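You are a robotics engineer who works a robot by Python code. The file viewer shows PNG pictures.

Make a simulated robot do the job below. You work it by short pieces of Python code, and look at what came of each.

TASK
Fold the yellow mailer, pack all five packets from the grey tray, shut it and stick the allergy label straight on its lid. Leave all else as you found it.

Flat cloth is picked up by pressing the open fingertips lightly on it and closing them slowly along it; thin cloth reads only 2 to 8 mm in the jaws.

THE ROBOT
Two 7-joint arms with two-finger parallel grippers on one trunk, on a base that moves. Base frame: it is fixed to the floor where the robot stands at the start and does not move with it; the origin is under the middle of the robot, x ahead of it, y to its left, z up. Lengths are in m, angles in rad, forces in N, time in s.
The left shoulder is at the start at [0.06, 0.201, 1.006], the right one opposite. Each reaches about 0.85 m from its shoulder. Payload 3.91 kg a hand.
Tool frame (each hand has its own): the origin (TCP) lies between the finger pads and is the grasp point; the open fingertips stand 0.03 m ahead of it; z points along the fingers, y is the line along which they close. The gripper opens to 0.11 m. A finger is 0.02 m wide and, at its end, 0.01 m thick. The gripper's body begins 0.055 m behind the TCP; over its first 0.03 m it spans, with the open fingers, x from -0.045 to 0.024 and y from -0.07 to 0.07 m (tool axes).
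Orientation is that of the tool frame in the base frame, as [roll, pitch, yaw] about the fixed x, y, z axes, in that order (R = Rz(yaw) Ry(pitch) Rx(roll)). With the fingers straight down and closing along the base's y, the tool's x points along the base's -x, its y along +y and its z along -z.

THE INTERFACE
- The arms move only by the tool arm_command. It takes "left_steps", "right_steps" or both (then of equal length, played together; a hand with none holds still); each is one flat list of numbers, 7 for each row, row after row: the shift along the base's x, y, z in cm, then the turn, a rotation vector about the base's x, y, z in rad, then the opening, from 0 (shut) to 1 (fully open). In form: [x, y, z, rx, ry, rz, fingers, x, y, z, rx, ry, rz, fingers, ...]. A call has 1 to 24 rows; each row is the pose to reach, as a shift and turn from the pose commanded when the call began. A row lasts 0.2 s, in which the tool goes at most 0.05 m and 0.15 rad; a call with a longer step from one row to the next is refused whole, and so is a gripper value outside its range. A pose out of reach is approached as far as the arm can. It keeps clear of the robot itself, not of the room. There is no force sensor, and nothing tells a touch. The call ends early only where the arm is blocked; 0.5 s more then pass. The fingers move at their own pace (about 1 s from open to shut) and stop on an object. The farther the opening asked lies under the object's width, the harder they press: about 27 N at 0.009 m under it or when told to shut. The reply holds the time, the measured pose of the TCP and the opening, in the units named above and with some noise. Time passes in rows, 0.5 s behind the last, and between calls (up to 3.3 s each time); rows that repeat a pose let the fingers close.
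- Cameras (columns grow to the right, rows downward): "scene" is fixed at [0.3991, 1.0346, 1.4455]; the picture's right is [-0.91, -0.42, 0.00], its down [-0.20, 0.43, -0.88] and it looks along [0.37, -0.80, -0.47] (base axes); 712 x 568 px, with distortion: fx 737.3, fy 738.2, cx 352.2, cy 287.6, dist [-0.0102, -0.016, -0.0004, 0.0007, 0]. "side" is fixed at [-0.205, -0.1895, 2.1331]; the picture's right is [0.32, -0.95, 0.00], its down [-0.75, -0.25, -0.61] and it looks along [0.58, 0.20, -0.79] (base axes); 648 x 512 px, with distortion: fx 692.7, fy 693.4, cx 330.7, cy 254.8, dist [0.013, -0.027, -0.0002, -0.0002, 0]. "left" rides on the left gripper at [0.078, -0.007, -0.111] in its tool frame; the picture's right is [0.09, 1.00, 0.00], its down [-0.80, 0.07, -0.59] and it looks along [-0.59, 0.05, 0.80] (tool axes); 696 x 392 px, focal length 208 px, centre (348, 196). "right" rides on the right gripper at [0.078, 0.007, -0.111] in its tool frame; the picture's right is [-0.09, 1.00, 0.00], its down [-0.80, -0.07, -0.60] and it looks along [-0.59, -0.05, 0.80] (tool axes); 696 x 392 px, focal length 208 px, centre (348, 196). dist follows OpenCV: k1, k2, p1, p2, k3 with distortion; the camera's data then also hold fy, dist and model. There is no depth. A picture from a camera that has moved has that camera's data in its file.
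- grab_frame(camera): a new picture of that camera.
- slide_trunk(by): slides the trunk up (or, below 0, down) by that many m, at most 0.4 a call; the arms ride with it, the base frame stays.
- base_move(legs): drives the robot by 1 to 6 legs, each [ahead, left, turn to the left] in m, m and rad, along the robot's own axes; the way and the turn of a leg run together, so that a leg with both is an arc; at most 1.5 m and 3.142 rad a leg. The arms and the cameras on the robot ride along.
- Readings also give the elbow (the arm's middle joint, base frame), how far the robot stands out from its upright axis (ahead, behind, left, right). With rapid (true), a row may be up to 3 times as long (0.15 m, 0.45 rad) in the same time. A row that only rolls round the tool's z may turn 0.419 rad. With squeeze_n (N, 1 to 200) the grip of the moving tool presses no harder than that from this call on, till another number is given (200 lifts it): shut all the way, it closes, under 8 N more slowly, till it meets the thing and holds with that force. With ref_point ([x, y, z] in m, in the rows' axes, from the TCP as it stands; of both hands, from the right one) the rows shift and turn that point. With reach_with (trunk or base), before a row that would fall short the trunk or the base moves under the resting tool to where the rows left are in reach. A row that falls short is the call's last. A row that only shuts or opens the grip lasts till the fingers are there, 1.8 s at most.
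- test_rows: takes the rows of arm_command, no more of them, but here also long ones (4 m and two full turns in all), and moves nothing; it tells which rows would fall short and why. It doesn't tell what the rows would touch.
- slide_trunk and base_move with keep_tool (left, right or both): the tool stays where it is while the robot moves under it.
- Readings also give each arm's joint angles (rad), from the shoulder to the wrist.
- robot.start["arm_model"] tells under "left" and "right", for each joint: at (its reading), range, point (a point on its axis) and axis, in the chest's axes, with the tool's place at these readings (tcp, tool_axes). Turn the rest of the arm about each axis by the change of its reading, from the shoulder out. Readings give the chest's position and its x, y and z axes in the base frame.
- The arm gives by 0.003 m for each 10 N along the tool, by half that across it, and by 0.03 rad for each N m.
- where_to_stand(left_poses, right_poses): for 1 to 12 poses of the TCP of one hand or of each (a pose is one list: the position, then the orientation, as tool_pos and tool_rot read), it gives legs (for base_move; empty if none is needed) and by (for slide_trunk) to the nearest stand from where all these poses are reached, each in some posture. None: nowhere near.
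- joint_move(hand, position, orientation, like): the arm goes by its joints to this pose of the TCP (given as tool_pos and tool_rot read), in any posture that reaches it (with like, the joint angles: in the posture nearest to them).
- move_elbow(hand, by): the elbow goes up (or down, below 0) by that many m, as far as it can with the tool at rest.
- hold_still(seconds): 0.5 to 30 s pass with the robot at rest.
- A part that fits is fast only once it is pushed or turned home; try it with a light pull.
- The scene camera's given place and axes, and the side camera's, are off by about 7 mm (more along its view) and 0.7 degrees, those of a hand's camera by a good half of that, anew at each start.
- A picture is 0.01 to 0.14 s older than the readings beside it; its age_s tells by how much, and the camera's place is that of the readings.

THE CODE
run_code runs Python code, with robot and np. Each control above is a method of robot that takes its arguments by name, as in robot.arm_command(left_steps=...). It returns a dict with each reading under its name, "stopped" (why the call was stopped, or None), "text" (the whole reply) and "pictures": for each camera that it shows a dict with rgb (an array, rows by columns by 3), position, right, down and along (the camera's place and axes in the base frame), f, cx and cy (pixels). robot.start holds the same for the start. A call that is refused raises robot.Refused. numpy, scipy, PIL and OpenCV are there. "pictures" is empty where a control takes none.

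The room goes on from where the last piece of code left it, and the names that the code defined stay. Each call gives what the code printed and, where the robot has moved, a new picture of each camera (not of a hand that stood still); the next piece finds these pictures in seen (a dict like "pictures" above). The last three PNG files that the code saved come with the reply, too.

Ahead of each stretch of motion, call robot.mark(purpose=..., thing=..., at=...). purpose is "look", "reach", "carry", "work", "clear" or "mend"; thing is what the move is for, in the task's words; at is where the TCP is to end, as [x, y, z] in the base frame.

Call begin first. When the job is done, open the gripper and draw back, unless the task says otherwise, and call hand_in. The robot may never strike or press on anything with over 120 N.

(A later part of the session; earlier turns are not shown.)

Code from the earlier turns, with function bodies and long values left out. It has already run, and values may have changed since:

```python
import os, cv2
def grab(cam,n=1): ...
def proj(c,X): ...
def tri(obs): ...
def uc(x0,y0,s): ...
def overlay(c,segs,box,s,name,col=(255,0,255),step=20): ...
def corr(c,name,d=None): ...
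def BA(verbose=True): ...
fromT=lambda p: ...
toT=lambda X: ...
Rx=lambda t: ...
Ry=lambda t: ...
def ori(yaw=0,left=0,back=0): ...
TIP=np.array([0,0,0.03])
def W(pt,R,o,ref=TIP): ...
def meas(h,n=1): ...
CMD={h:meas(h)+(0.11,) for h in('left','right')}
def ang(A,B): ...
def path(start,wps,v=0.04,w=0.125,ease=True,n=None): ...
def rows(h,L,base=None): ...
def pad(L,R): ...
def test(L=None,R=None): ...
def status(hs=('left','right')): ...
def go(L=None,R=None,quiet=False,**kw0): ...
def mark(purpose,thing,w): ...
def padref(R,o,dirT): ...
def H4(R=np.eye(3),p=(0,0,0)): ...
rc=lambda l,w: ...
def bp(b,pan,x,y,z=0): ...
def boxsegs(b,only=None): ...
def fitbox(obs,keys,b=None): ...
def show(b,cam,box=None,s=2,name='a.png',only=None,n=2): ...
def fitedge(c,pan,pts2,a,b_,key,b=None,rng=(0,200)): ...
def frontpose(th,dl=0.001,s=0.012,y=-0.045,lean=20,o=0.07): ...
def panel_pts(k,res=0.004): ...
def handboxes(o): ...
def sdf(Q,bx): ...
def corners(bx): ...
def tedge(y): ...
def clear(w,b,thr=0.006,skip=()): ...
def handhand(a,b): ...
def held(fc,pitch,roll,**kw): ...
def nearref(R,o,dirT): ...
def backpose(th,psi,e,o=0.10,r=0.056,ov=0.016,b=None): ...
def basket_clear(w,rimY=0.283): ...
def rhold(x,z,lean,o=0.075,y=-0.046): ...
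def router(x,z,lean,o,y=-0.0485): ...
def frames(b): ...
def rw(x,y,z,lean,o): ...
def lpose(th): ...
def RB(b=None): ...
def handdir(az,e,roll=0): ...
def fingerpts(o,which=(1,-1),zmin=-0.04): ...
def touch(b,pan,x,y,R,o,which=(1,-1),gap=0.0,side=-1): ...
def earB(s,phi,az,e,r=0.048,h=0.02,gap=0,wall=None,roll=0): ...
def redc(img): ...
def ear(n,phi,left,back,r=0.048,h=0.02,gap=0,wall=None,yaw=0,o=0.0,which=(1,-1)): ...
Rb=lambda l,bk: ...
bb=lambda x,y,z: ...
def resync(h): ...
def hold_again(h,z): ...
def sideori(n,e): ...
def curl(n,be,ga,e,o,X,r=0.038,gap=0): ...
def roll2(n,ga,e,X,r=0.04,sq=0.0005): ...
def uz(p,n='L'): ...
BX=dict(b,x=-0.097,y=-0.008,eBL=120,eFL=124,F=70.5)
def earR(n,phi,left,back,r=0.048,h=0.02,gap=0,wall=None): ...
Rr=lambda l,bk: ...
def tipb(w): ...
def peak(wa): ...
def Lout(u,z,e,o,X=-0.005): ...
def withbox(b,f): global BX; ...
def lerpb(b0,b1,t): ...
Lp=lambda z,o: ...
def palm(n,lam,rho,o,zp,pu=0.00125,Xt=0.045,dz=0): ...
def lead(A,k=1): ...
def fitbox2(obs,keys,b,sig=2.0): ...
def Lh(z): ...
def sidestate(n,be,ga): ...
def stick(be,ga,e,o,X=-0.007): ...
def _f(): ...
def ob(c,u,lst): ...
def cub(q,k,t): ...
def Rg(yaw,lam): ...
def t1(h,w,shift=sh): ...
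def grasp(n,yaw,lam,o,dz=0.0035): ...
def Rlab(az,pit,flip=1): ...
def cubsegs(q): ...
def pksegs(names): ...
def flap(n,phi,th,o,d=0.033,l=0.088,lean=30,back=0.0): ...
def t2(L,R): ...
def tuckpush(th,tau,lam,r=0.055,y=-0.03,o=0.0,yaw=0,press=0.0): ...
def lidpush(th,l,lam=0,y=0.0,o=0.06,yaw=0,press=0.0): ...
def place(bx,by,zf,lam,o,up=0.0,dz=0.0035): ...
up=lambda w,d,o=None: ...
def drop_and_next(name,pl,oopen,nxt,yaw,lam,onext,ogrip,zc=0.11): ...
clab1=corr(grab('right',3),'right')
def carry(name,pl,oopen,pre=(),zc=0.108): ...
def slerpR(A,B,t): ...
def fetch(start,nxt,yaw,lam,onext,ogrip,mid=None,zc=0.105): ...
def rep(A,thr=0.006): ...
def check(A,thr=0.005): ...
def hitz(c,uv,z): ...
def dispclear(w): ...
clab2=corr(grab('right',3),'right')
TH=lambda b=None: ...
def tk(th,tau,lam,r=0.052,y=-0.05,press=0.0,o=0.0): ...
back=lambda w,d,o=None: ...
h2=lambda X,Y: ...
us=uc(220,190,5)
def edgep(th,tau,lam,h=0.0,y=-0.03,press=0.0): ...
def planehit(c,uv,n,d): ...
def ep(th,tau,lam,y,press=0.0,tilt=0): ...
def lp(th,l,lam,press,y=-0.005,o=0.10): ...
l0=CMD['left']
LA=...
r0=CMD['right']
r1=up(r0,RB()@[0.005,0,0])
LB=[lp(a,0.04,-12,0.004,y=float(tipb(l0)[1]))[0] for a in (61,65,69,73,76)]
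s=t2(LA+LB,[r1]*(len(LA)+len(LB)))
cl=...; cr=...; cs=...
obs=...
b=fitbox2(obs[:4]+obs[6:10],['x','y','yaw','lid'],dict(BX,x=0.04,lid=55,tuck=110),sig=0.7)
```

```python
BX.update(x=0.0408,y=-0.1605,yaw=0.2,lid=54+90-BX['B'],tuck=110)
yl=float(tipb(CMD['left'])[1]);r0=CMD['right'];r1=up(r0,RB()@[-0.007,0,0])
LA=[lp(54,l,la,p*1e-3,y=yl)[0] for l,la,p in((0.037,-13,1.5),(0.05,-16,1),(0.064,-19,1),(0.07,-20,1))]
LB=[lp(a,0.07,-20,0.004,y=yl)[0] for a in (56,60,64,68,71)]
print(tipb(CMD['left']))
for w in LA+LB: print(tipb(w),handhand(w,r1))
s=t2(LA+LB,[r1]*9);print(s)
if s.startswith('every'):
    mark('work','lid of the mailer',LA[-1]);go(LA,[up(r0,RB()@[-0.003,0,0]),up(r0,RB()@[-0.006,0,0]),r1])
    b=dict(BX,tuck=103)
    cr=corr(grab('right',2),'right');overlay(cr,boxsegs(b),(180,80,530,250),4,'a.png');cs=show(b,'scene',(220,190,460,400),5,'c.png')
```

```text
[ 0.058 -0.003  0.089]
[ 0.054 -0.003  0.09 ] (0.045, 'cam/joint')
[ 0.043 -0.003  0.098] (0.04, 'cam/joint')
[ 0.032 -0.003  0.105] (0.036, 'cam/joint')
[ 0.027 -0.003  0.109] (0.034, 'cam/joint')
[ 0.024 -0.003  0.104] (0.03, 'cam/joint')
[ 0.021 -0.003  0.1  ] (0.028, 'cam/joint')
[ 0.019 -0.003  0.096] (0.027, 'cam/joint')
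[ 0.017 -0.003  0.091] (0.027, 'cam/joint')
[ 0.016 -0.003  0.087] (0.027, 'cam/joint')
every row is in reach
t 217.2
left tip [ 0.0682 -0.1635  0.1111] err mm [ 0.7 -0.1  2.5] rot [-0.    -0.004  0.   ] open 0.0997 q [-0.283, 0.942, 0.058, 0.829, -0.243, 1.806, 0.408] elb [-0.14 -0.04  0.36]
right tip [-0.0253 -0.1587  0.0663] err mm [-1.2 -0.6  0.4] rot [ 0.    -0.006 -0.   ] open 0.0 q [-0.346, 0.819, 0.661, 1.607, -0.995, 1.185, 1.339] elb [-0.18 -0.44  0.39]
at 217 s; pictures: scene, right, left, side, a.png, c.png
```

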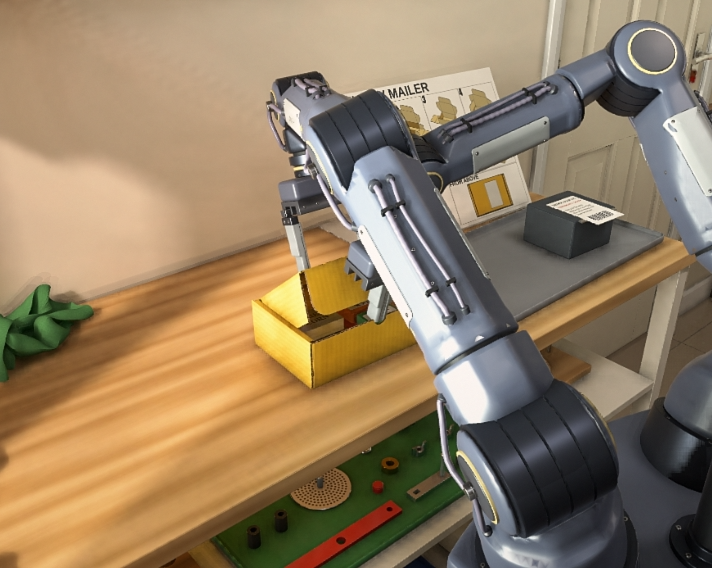

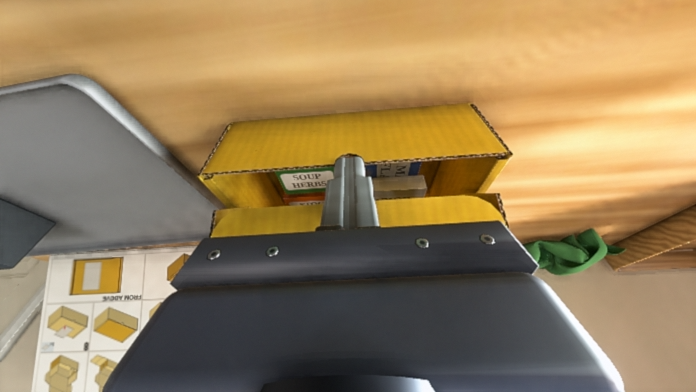

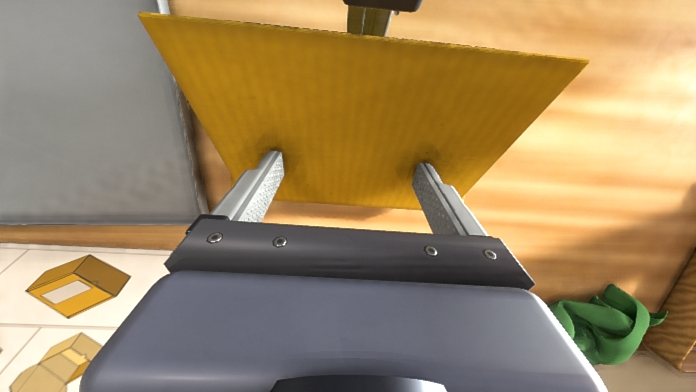

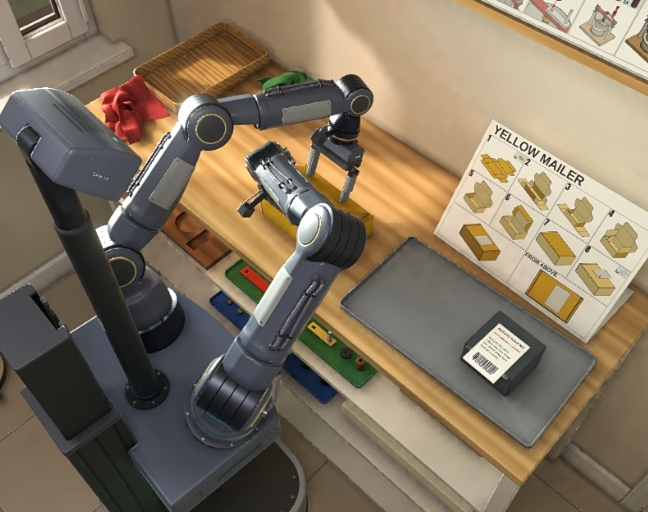

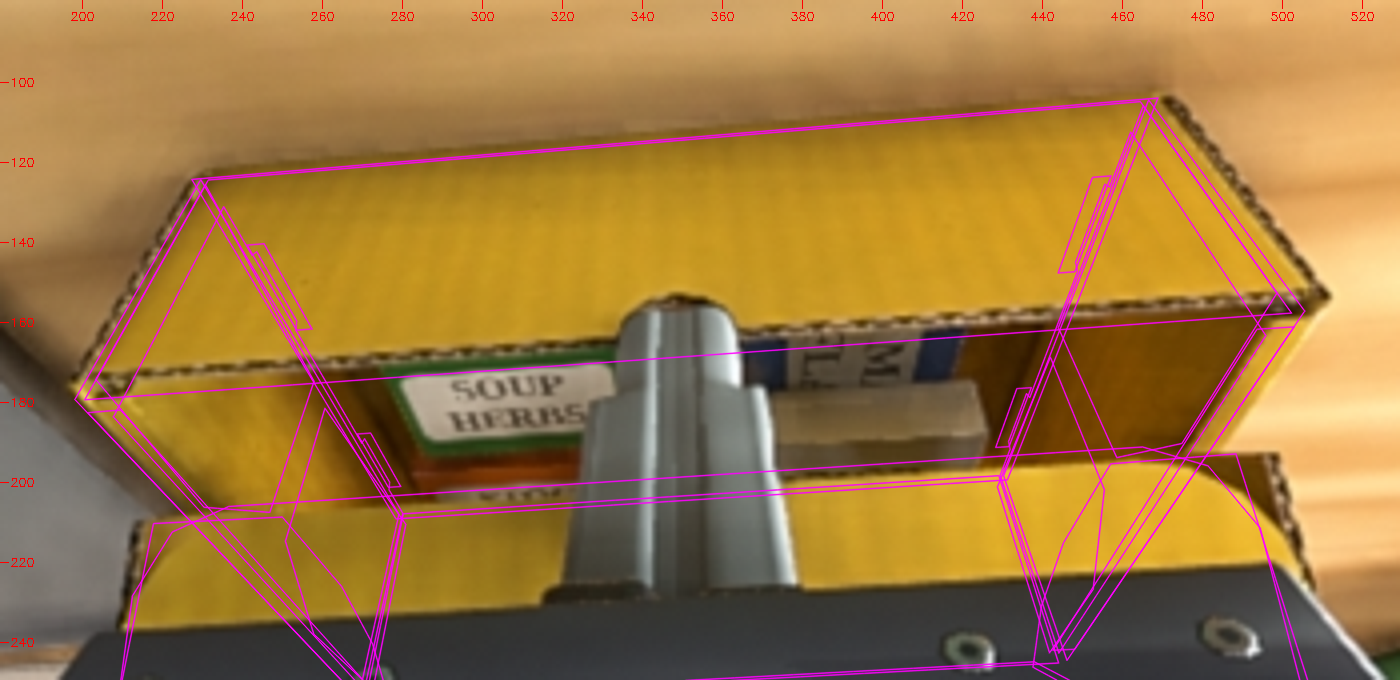

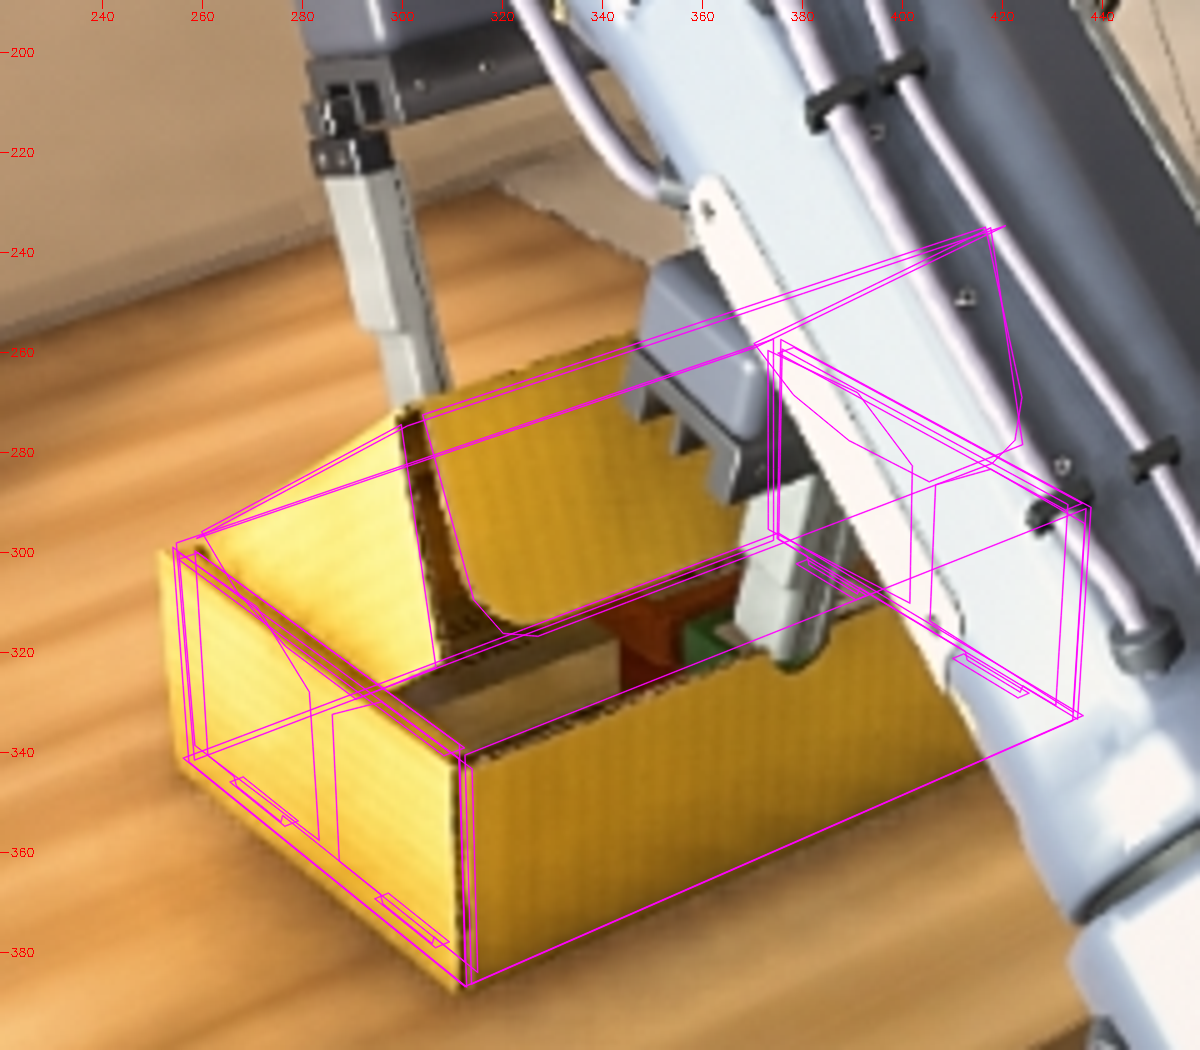

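```python
BX['x']=0.0382
l0=CMD['left'];LB=[up(l0,(-0.001*i,0,-z)) for i,z in enumerate((0.004,0.010,0.016,0.022,0.026),1)]
mark('work','lid of the mailer',LB[-1]);go(LB,None)
b=dict(BX,lid=71,tuck=105)
cr=corr(grab('right',2),'right');overlay(cr,boxsegs(b),(180,80,530,250),4,'a.png');cl=show(b,'left',None,2,'b.png');cs=show(b,'scene',(220,190,460,400),5,'c.png')
```

```text
t 218.4
left tip [ 0.0615 -0.1656  0.0881] err mm [-1.  -2.2  5.5] rot [-0.001 -0.001 -0.004] open 0.0997 q [-0.272, 0.939, 0.056, 0.909, -0.243, 1.737, 0.414] elb [-0.14 -0.04  0.36]
right tip [-0.0264 -0.1603  0.0676] err mm [-2.3 -2.2  1.7] rot [-0.002  0.001 -0.001] open 0.0 q [-0.344, 0.822, 0.663, 1.602, -0.988, 1.19, 1.333] elb [-0.18 -0.44  0.39]
at 218 s; pictures: scene, left, side, a.png, b.png, c.png
```

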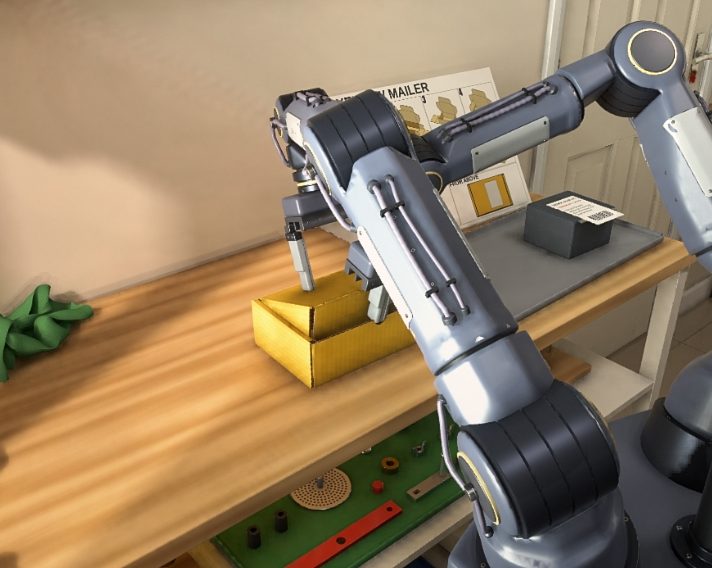

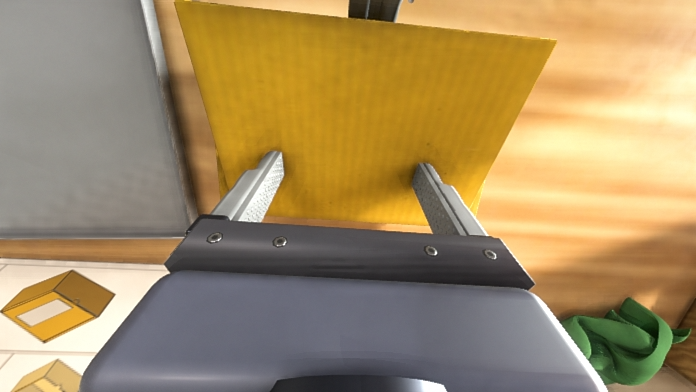

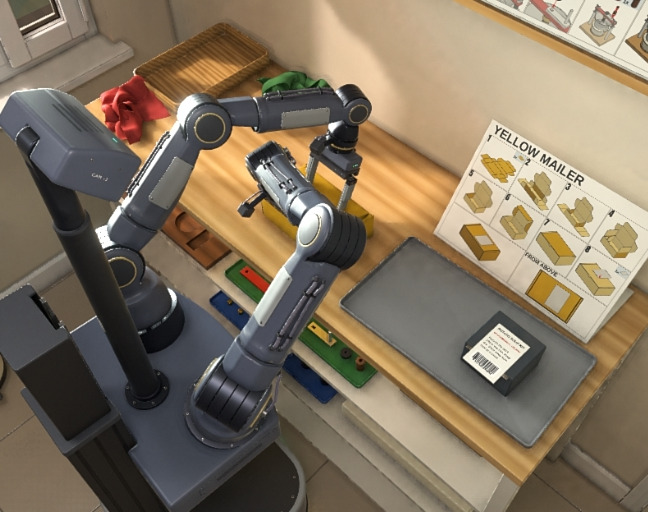

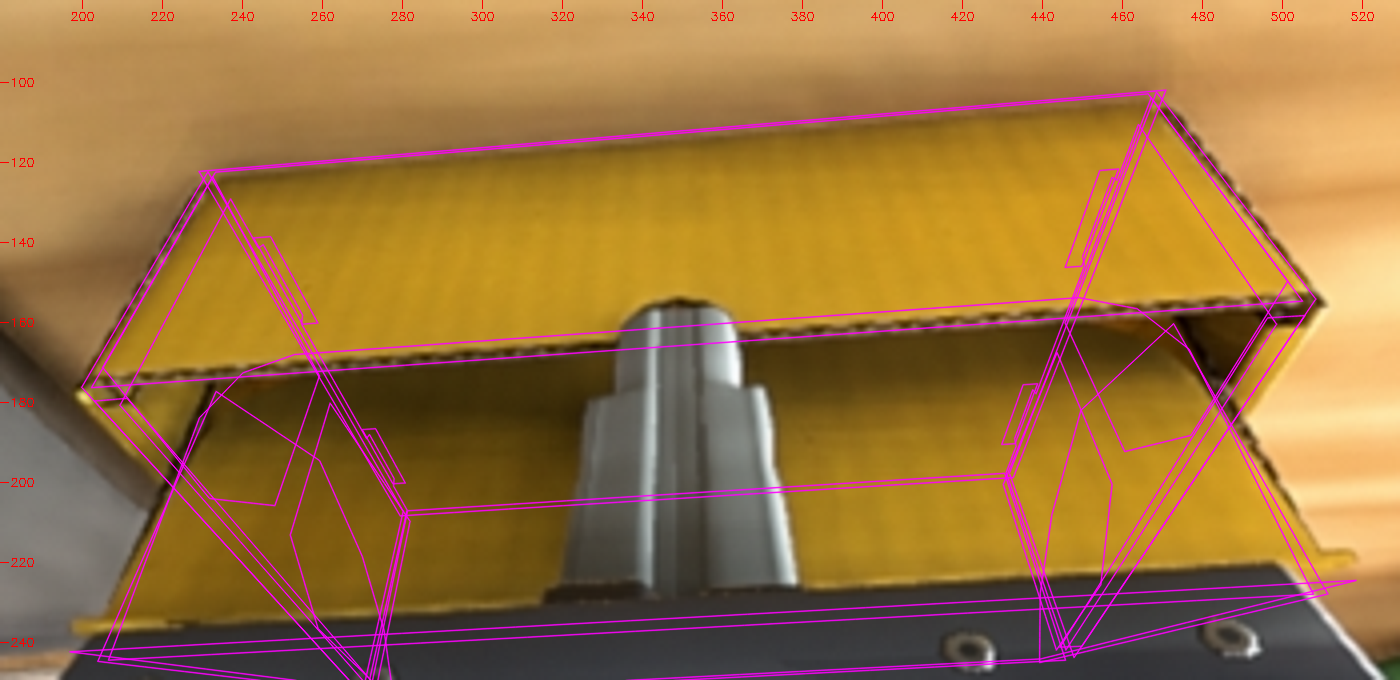

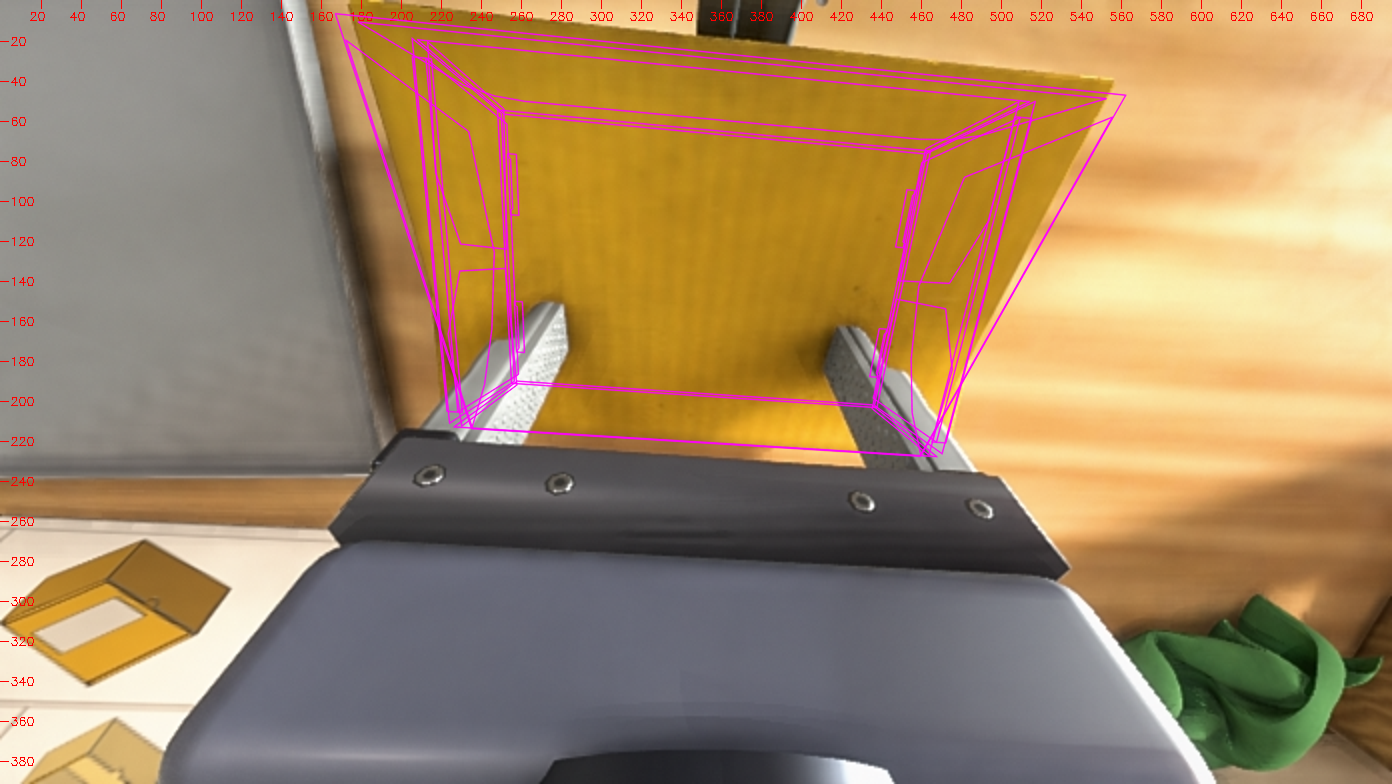

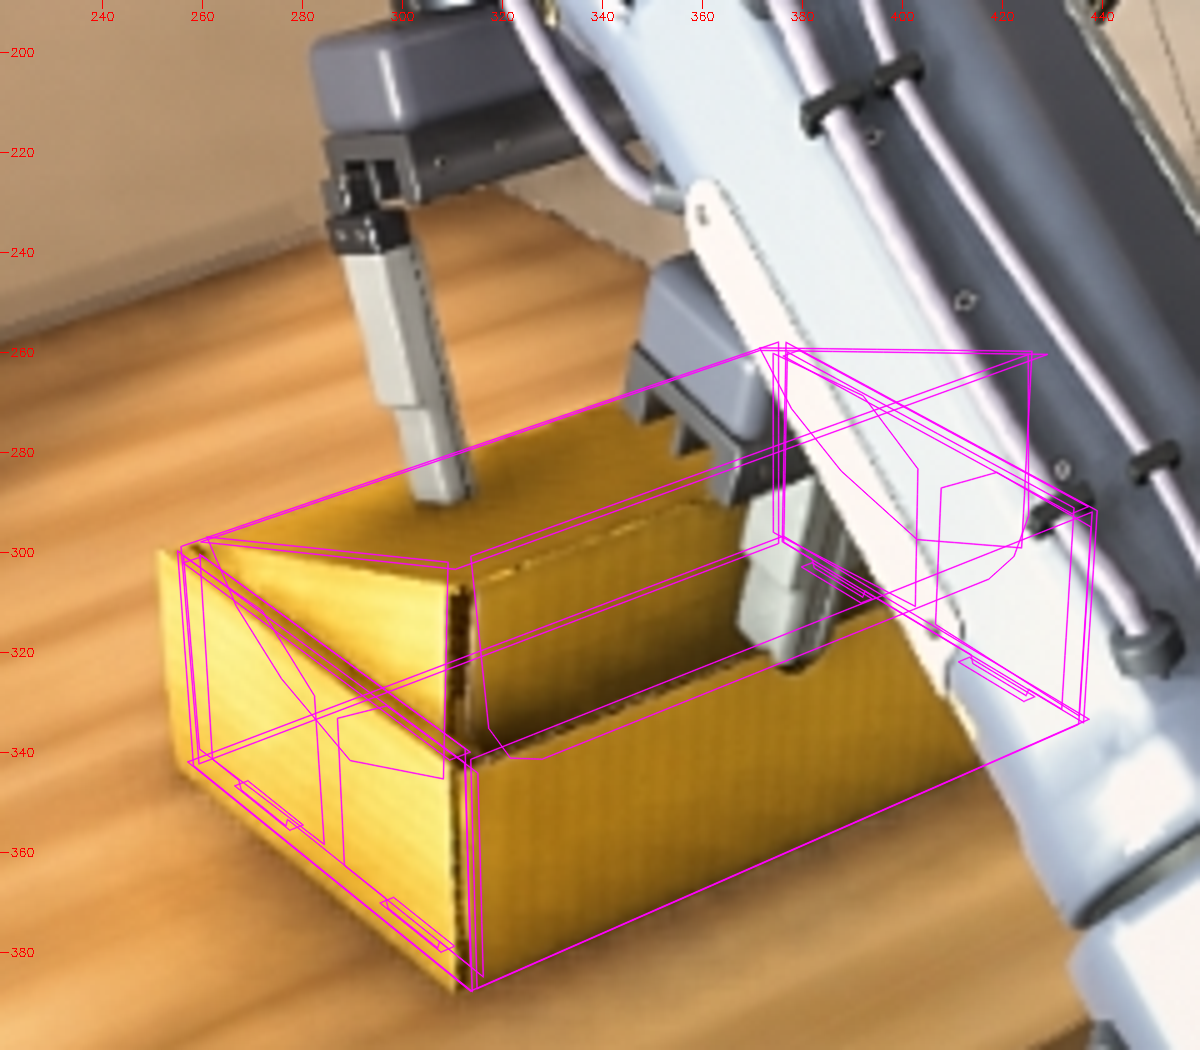

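```python
cd=corr(grab('side',4),'side');cs=corr(grab('scene',4),'scene')
overlay(cd,[],(440,295,600,455),7,'a.png');overlay(cs,[],(490,160,680,290),7,'b.png');overlay(clab1,[],(0,130,300,320),4,'c.png')
```

```text
at 218 s; pictures: a.png, b.png, c.png
```

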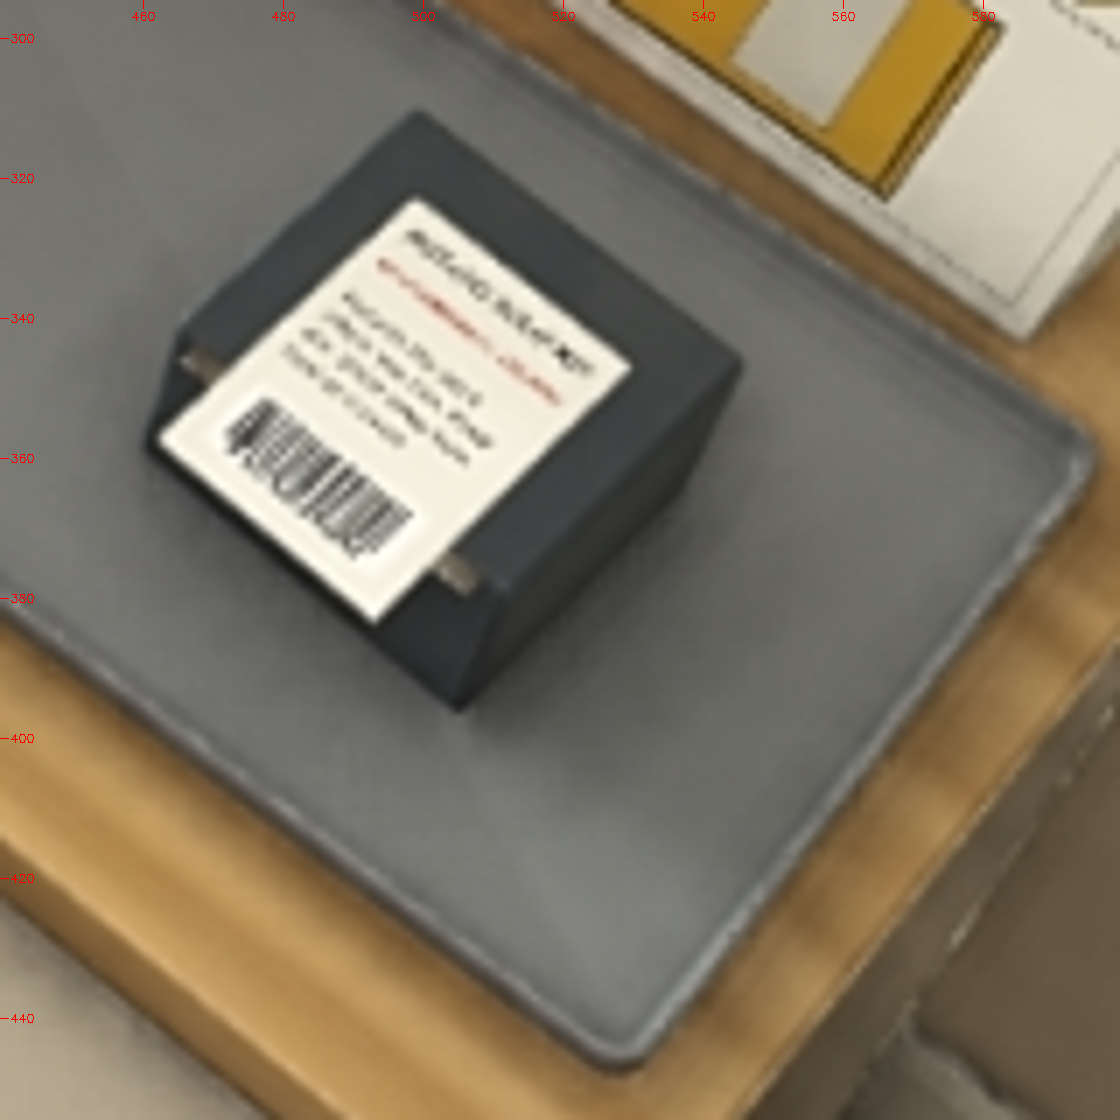

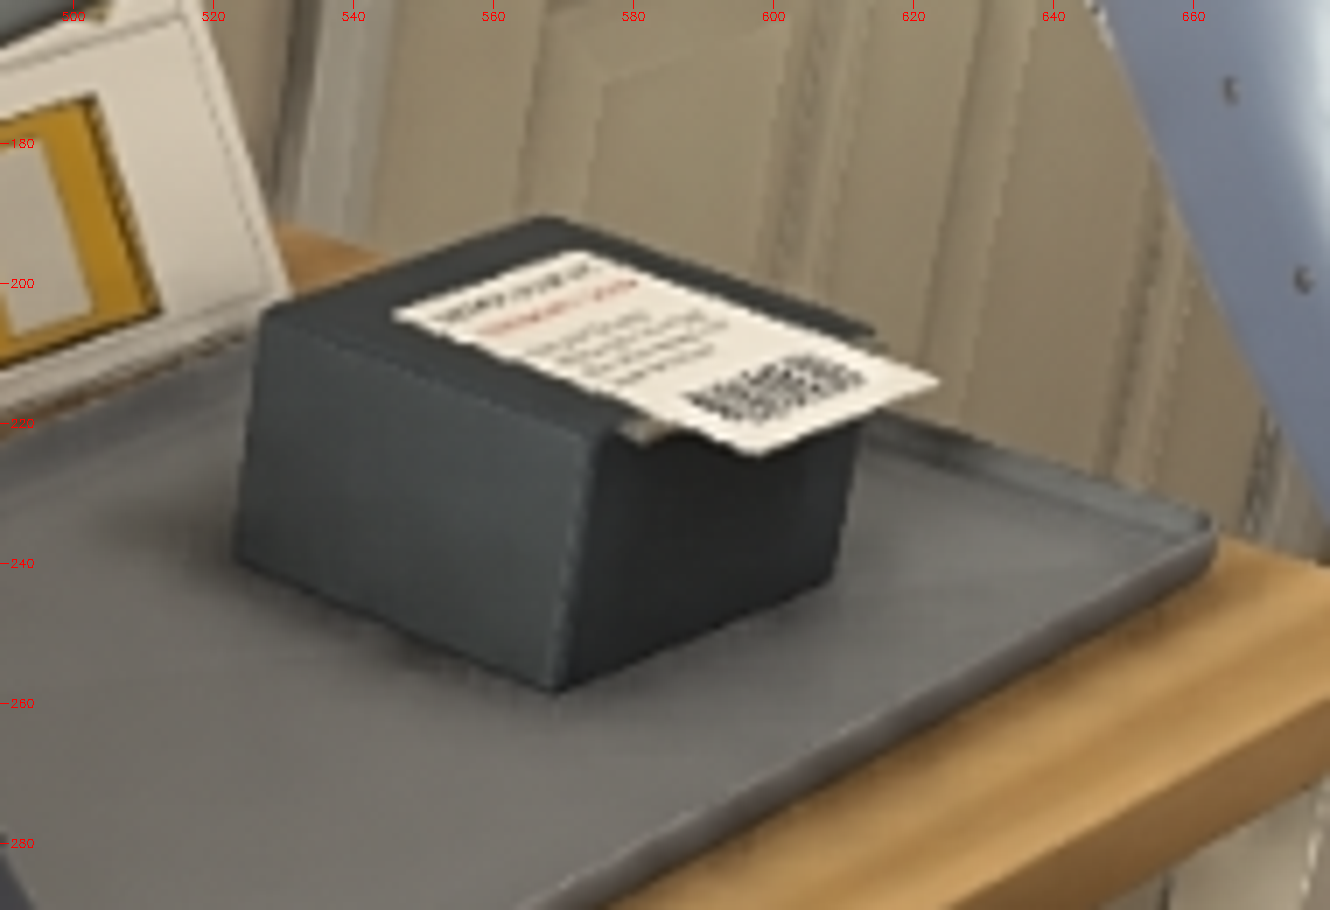

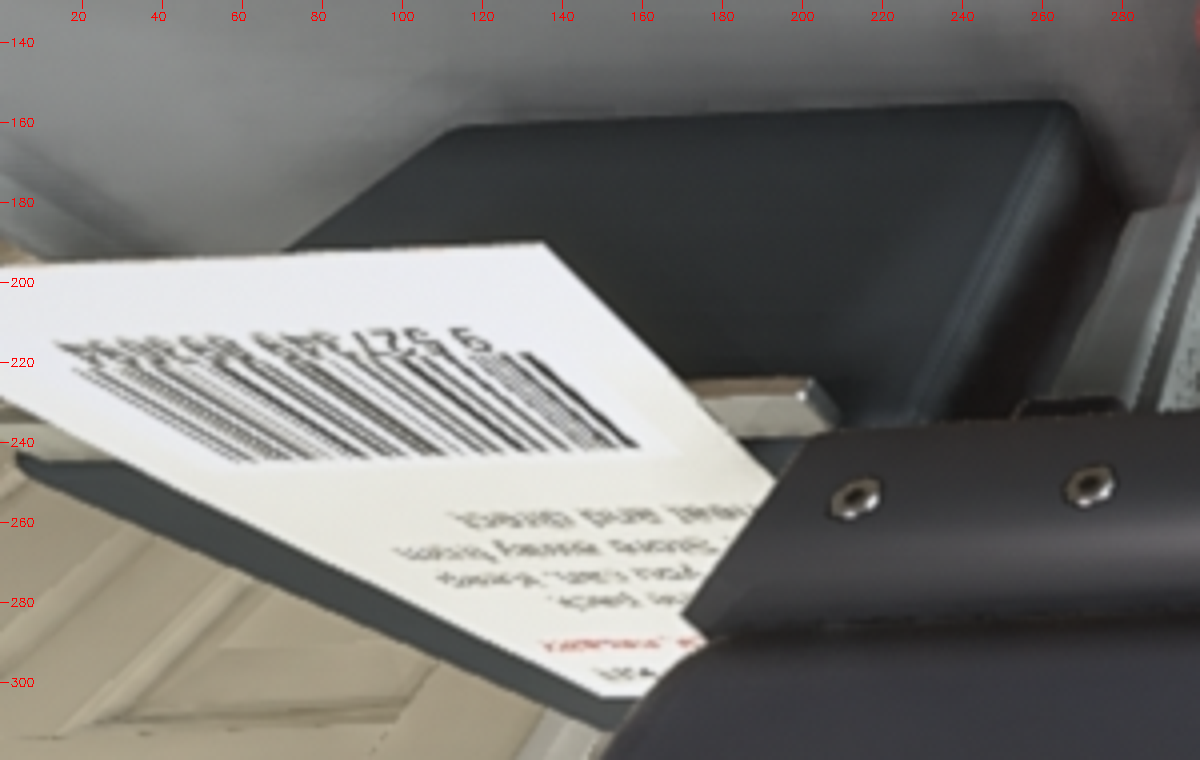

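```python
ua=uc(440,295,7);ub=uc(490,160,7);u1=uc(0,130,4)
pts={'BL':[(cd,ua(415,197)),(cs,ub(390,314)),(clab2,h2(727,209))],'BR':[(cd,ua(632,367)),(cs,ub(580,250)),(clab2,h2(282,326)),(clab1,u1(603,697))],
 'FL':[(cd,ua(157,438)),(cs,ub(757,457)),(clab1,u1(545,242))],'FR':[(cd,ua(375,625)),(cs,ub(942,382))],'lip':[(cd,ua(183,358)),(cs,ub(640,437)),(clab1,u1(806,396))],
 'trayFR':[(cd,ua(622,1056)),(cs,ub(1212,530))]}
LB_={}
for k,o in pts.items():
    X,e=tri(o);LB_[k]=toT(X);print(k,np.round(toT(X),4),np.round(np.array(e)*1e3,1))
print('rim',hitz(cd,ua(200,745),LB_['trayFR'][2]))
# rectified card
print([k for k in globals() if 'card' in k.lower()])
overlay(clab2,[],(530,180,696,392),5,'a.png')
overlay(cd,[],(430,110,648,345),5,'b.png')
```

```text
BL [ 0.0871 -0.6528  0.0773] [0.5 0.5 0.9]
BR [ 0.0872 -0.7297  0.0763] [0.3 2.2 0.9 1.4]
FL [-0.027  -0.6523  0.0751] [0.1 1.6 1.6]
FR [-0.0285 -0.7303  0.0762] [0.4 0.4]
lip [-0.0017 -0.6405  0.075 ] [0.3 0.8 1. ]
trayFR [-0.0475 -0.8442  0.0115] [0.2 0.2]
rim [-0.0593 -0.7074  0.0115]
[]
at 218 s; pictures: a.png, b.png
```

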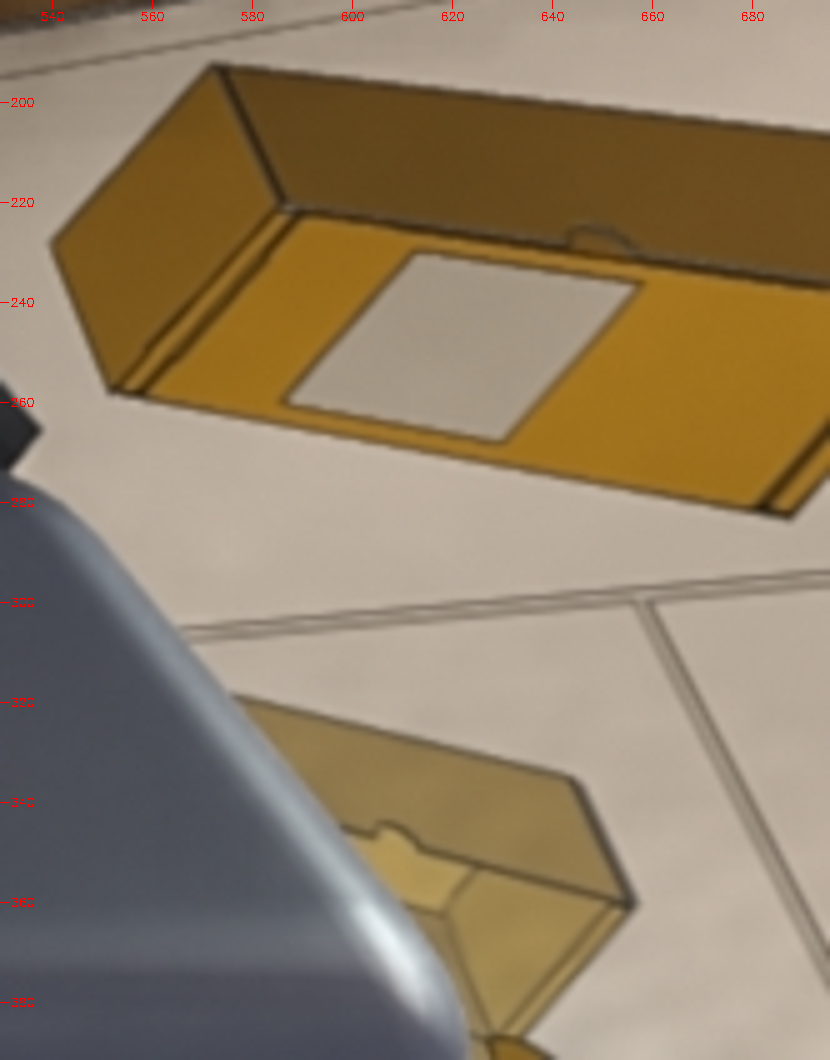

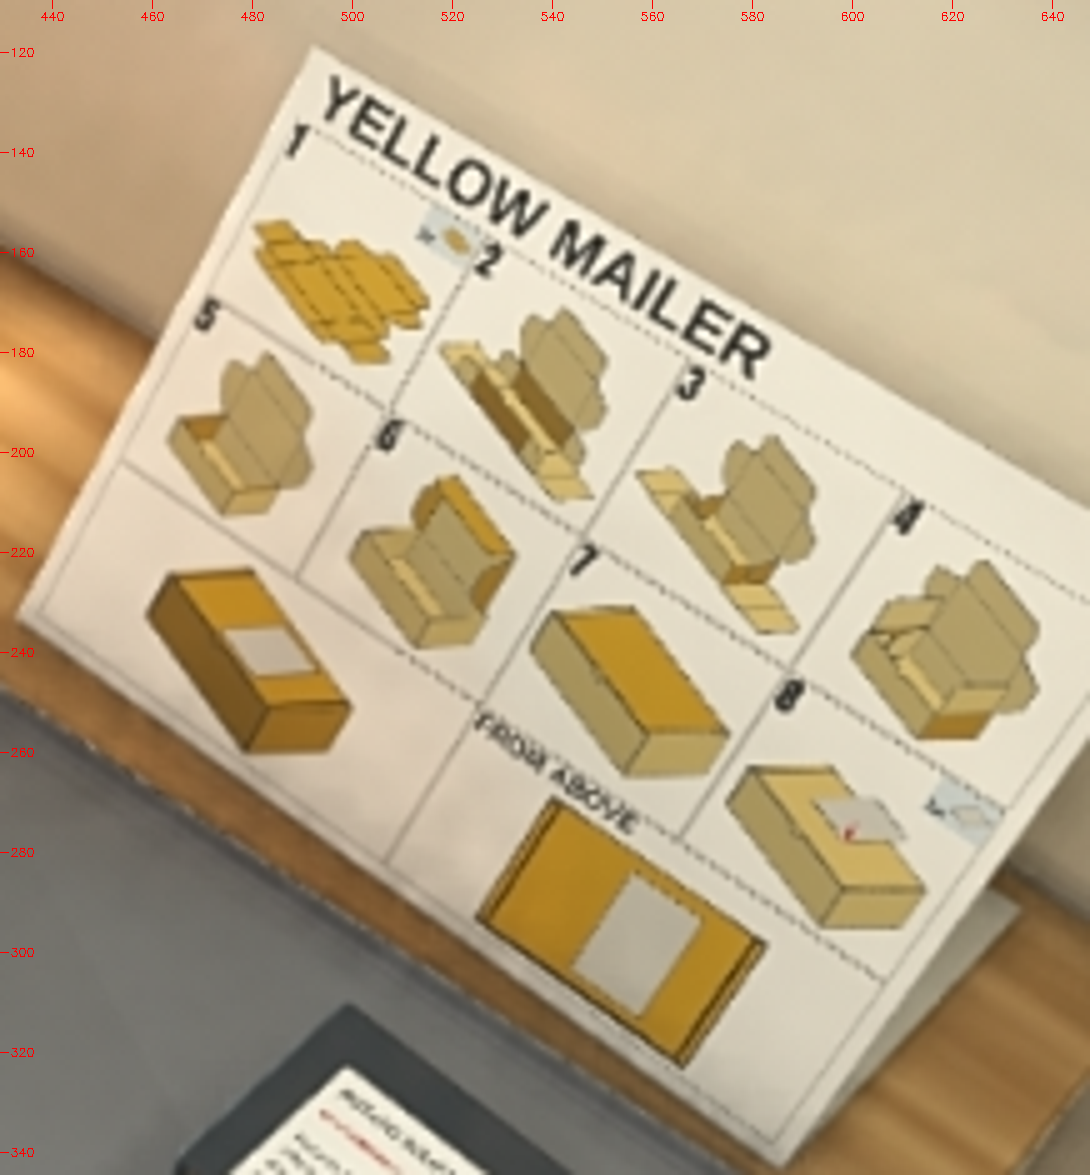

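```python
Hm=cv2.getPerspectiveTransform(np.float32([(555,797),(767,941),(683,1068),(476,916)]),np.float32([(0.0765,0.1145),(0.0765,-0.1145),(-0.0745,-0.1145),(-0.0745,0.1145)]))
q=cv2.perspectiveTransform(np.float32([[(635,871),(701,917),(640,1018),(573,968)]]),Hm)[0];print(q,q.mean(0))
PIT=7
ZL=0.0762;YL=-0.6913
RL=Rlab(0,PIT,-1)
gl=W((-0.0278+0.020,YL,ZL-0.0005),RL,0.03);prel=back(gl,0.045)
r0=CMD['right']
RA=path(r0,[up(r0,(-0.018,0,0.003)),W((-0.065,-0.20,0.10),slerpR(r0[1],RL,0.15),0.005),W((-0.065,-0.42,0.125),slerpR(r0[1],RL,0.65),0.02),W((-0.06,-0.62,0.10),RL,0.03),prel])
l0=CMD['left'];fe=l0[0]+l0[1]@(TIP+[0.01,0,0]);print(fe)
LA=[l0]*3+[W((fe[0]-dx,fe[1],z),RB()@Rg(0,la),0.10,TIP+[0.01,0,0]) for dx,z,la in((0.001,0.083,-17),(0.002,0.078,-11),(0.003,0.073,-5),(0.003,0.069,1),(0.003,0.0675,3))]
bc=dict(BX,lid=75,tuck=97)
for l,r in zip(*pad(LA,RA)[:2]): print(np.round(r[0]+r[1]@TIP,3),clear(r,bc,0.012),handhand(l,r),dispclear(r))
print(len(RA),t2(*pad(LA,RA)[:2]))
```

```text
[[ 0.0598  0.0148]
 [ 0.0591 -0.0563]
 [-0.0595 -0.0605]
 [-0.0586  0.0131]] [ 0.0002 -0.0222]
[ 0.0532 -0.1634  0.0861]
[-0.045 -0.159  0.07 ] ['F/f+tip 2.9', 'tuck/f-tip 7.1'] (0.053, 'cam/motor') (0.421, 'body')
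[-0.058 -0.173  0.085] [] (0.063, 'cam/motor') (0.416, 'body')
[-0.065 -0.196  0.099] [] (0.072, 'cam/motor') (0.402, 'body')
[-0.066 -0.219  0.103] [] (0.07, 'cam/motor') (0.386, 'body')
[-0.067 -0.244  0.107] [] (0.064, 'cam/motor') (0.368, 'body')
[-0.068 -0.271  0.111] [] (0.062, 'cam/motor') (0.349, 'body')
[-0.068 -0.299  0.115] [] (0.07, 'cam/motor') (0.321, 'f-tip')
[-0.068 -0.33   0.118] [] (0.094, 'cam/motor') (0.291, 'f-tip')
[-0.067 -0.361  0.121] [] (0.124, 'cam/motor') (0.261, 'f-tip')
[-0.066 -0.393  0.123] [] (0.155, 'cam/motor') (0.232, 'f-tip')
[-0.065 -0.425  0.125] [] (0.188, 'cam/motor') (0.202, 'f-tip')
[-0.064 -0.46   0.125] [] (0.225, 'cam/motor') (0.171, 'f-tip')
[-0.062 -0.497  0.121] [] (0.267, 'cam/motor') (0.138, 'f-tip')
[-0.061 -0.536  0.115] [] (0.307, 'body/motor') (0.101, 'f+tip')
[-0.061 -0.574  0.108] [] (0.345, 'body/motor') (0.063, 'f+tip')
[-0.06  -0.612  0.101] [] (0.383, 'body/motor') (0.035, 'f+tip')
[-0.058 -0.65   0.093] [] (0.418, 'body/motor') (0.03, 'f+tip')
[-0.054 -0.678  0.085] [] (0.443, 'body/motor') (0.028, 'f+tip')
[-0.052 -0.691  0.081] [] (0.454, 'body/motor') (0.026, 'f+tip')
19 right hand would fall short: row 13, 14, 15, 16, 17, 18 (row 13: joint 4 at its end (1 is at the shoulder); short by 0.029 m and 0.087 rad; another posture of the arm reaches the last pose; with reach_with the robot looks for a place from which the rows are in reach)
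at 218 s; pictures: scene, side
```

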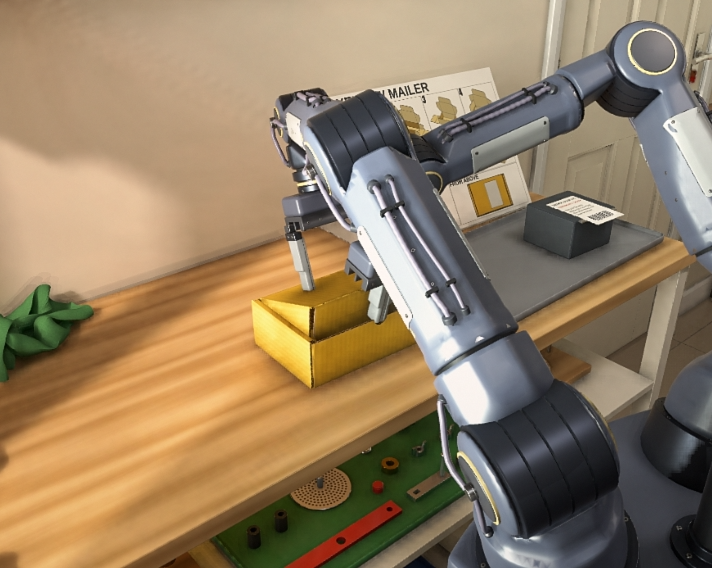

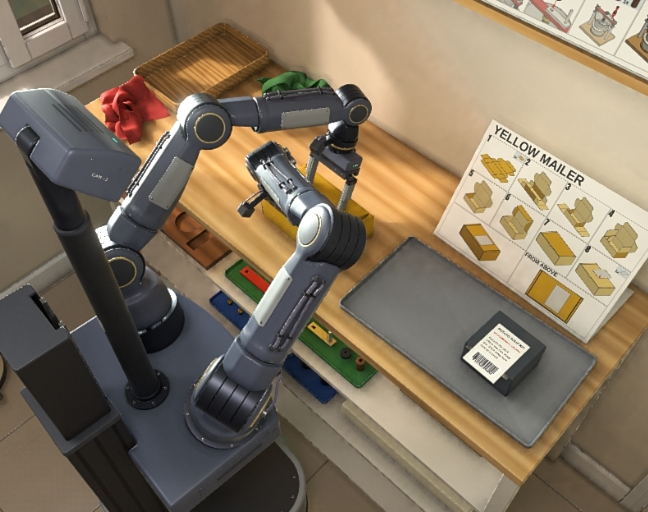

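```python
sl=lambda t:slerpR(r0[1],RL,t)
RA=path(r0,[up(r0,(-0.018,0,0.003)),W((-0.065,-0.20,0.095),sl(0.08),0.005),W((-0.035,-0.35,0.125),sl(0.32),0.015),W((-0.005,-0.49,0.135),sl(0.62),0.025),W((-0.035,-0.61,0.12),sl(0.88),0.03),W((-0.056,-0.675,0.092),RL,0.03),prel])
for l,r in zip(*pad(LA,RA)[:2]): print(np.round(r[0]+r[1]@TIP,3),clear(r,bc,0.012),handhand(l,r),dispclear(r))
print(len(RA),t2(*pad(LA,RA)[:2]))
print(t2(None,RA[::2]+[prel,gl,up(gl,(-0.01,0,0.03)),W((0.03,-0.55,0.135),RL,0),W((0.04,-0.43,0.14),RL,0),W((0.025,-0.30,0.135),RL,0),W((0.002,-0.183,0.09),RL,0)]))
```

```text
[-0.046 -0.159  0.07 ] ['F/f+tip 3.6', 'tuck/f-tip 8.1'] (0.054, 'cam/motor') (0.421, 'body')
[-0.064 -0.192  0.092] [] (0.067, 'cam/motor') (0.401, 'body')
[-0.062 -0.229  0.104] [] (0.073, 'cam/motor') (0.372, 'body')
[-0.054 -0.269  0.113] [] (0.072, 'cam/motor') (0.339, 'body')
[-0.044 -0.311  0.121] [] (0.083, 'cam/motor') (0.306, 'body')
[-0.035 -0.349  0.125] [] (0.095, 'cam/body') (0.27, 'f-tip')
[-0.027 -0.382  0.127] [] (0.114, 'cam/joint') (0.237, 'f-tip')
[-0.019 -0.413  0.129] [] (0.136, 'cam/joint') (0.208, 'f-tip')
[-0.012 -0.442  0.132] [] (0.163, 'cam/joint') (0.182, 'f-tip')
[-0.007 -0.471  0.134] [] (0.195, 'cam/joint') (0.157, 'f-tip')
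[-0.005 -0.501  0.135] [] (0.229, 'body/motor') (0.134, 'f-tip')
[-0.01  -0.531  0.134] [] (0.262, 'body/motor') (0.108, 'f+tip')
[-0.018 -0.561  0.13 ] [] (0.299, 'body/motor') (0.076, 'f+tip')
[-0.029 -0.591  0.124] [] (0.337, 'body/motor') (0.044, 'f+tip')
[-0.039 -0.623  0.116] [] (0.377, 'body/motor') (0.02, 'f+tip')
[-0.053 -0.656  0.102] [] (0.417, 'body/motor') (0.026, 'f+tip')
[-0.056 -0.68   0.089] [] (0.445, 'body/motor') (0.028, 'f+tip')
[-0.052 -0.691  0.081] [] (0.454, 'body/motor') (0.026, 'f+tip')
18 every row is in reach
right hand would fall short: row 14, 15, 16 (row 14: joint 5 at its end (1 is at the shoulder); short by 0.034 m and 0.0 rad; another posture of the arm reaches the last pose; with reach_with the robot looks for a place from which the rows are in reach)
at 218 s; pictures: scene, side
```

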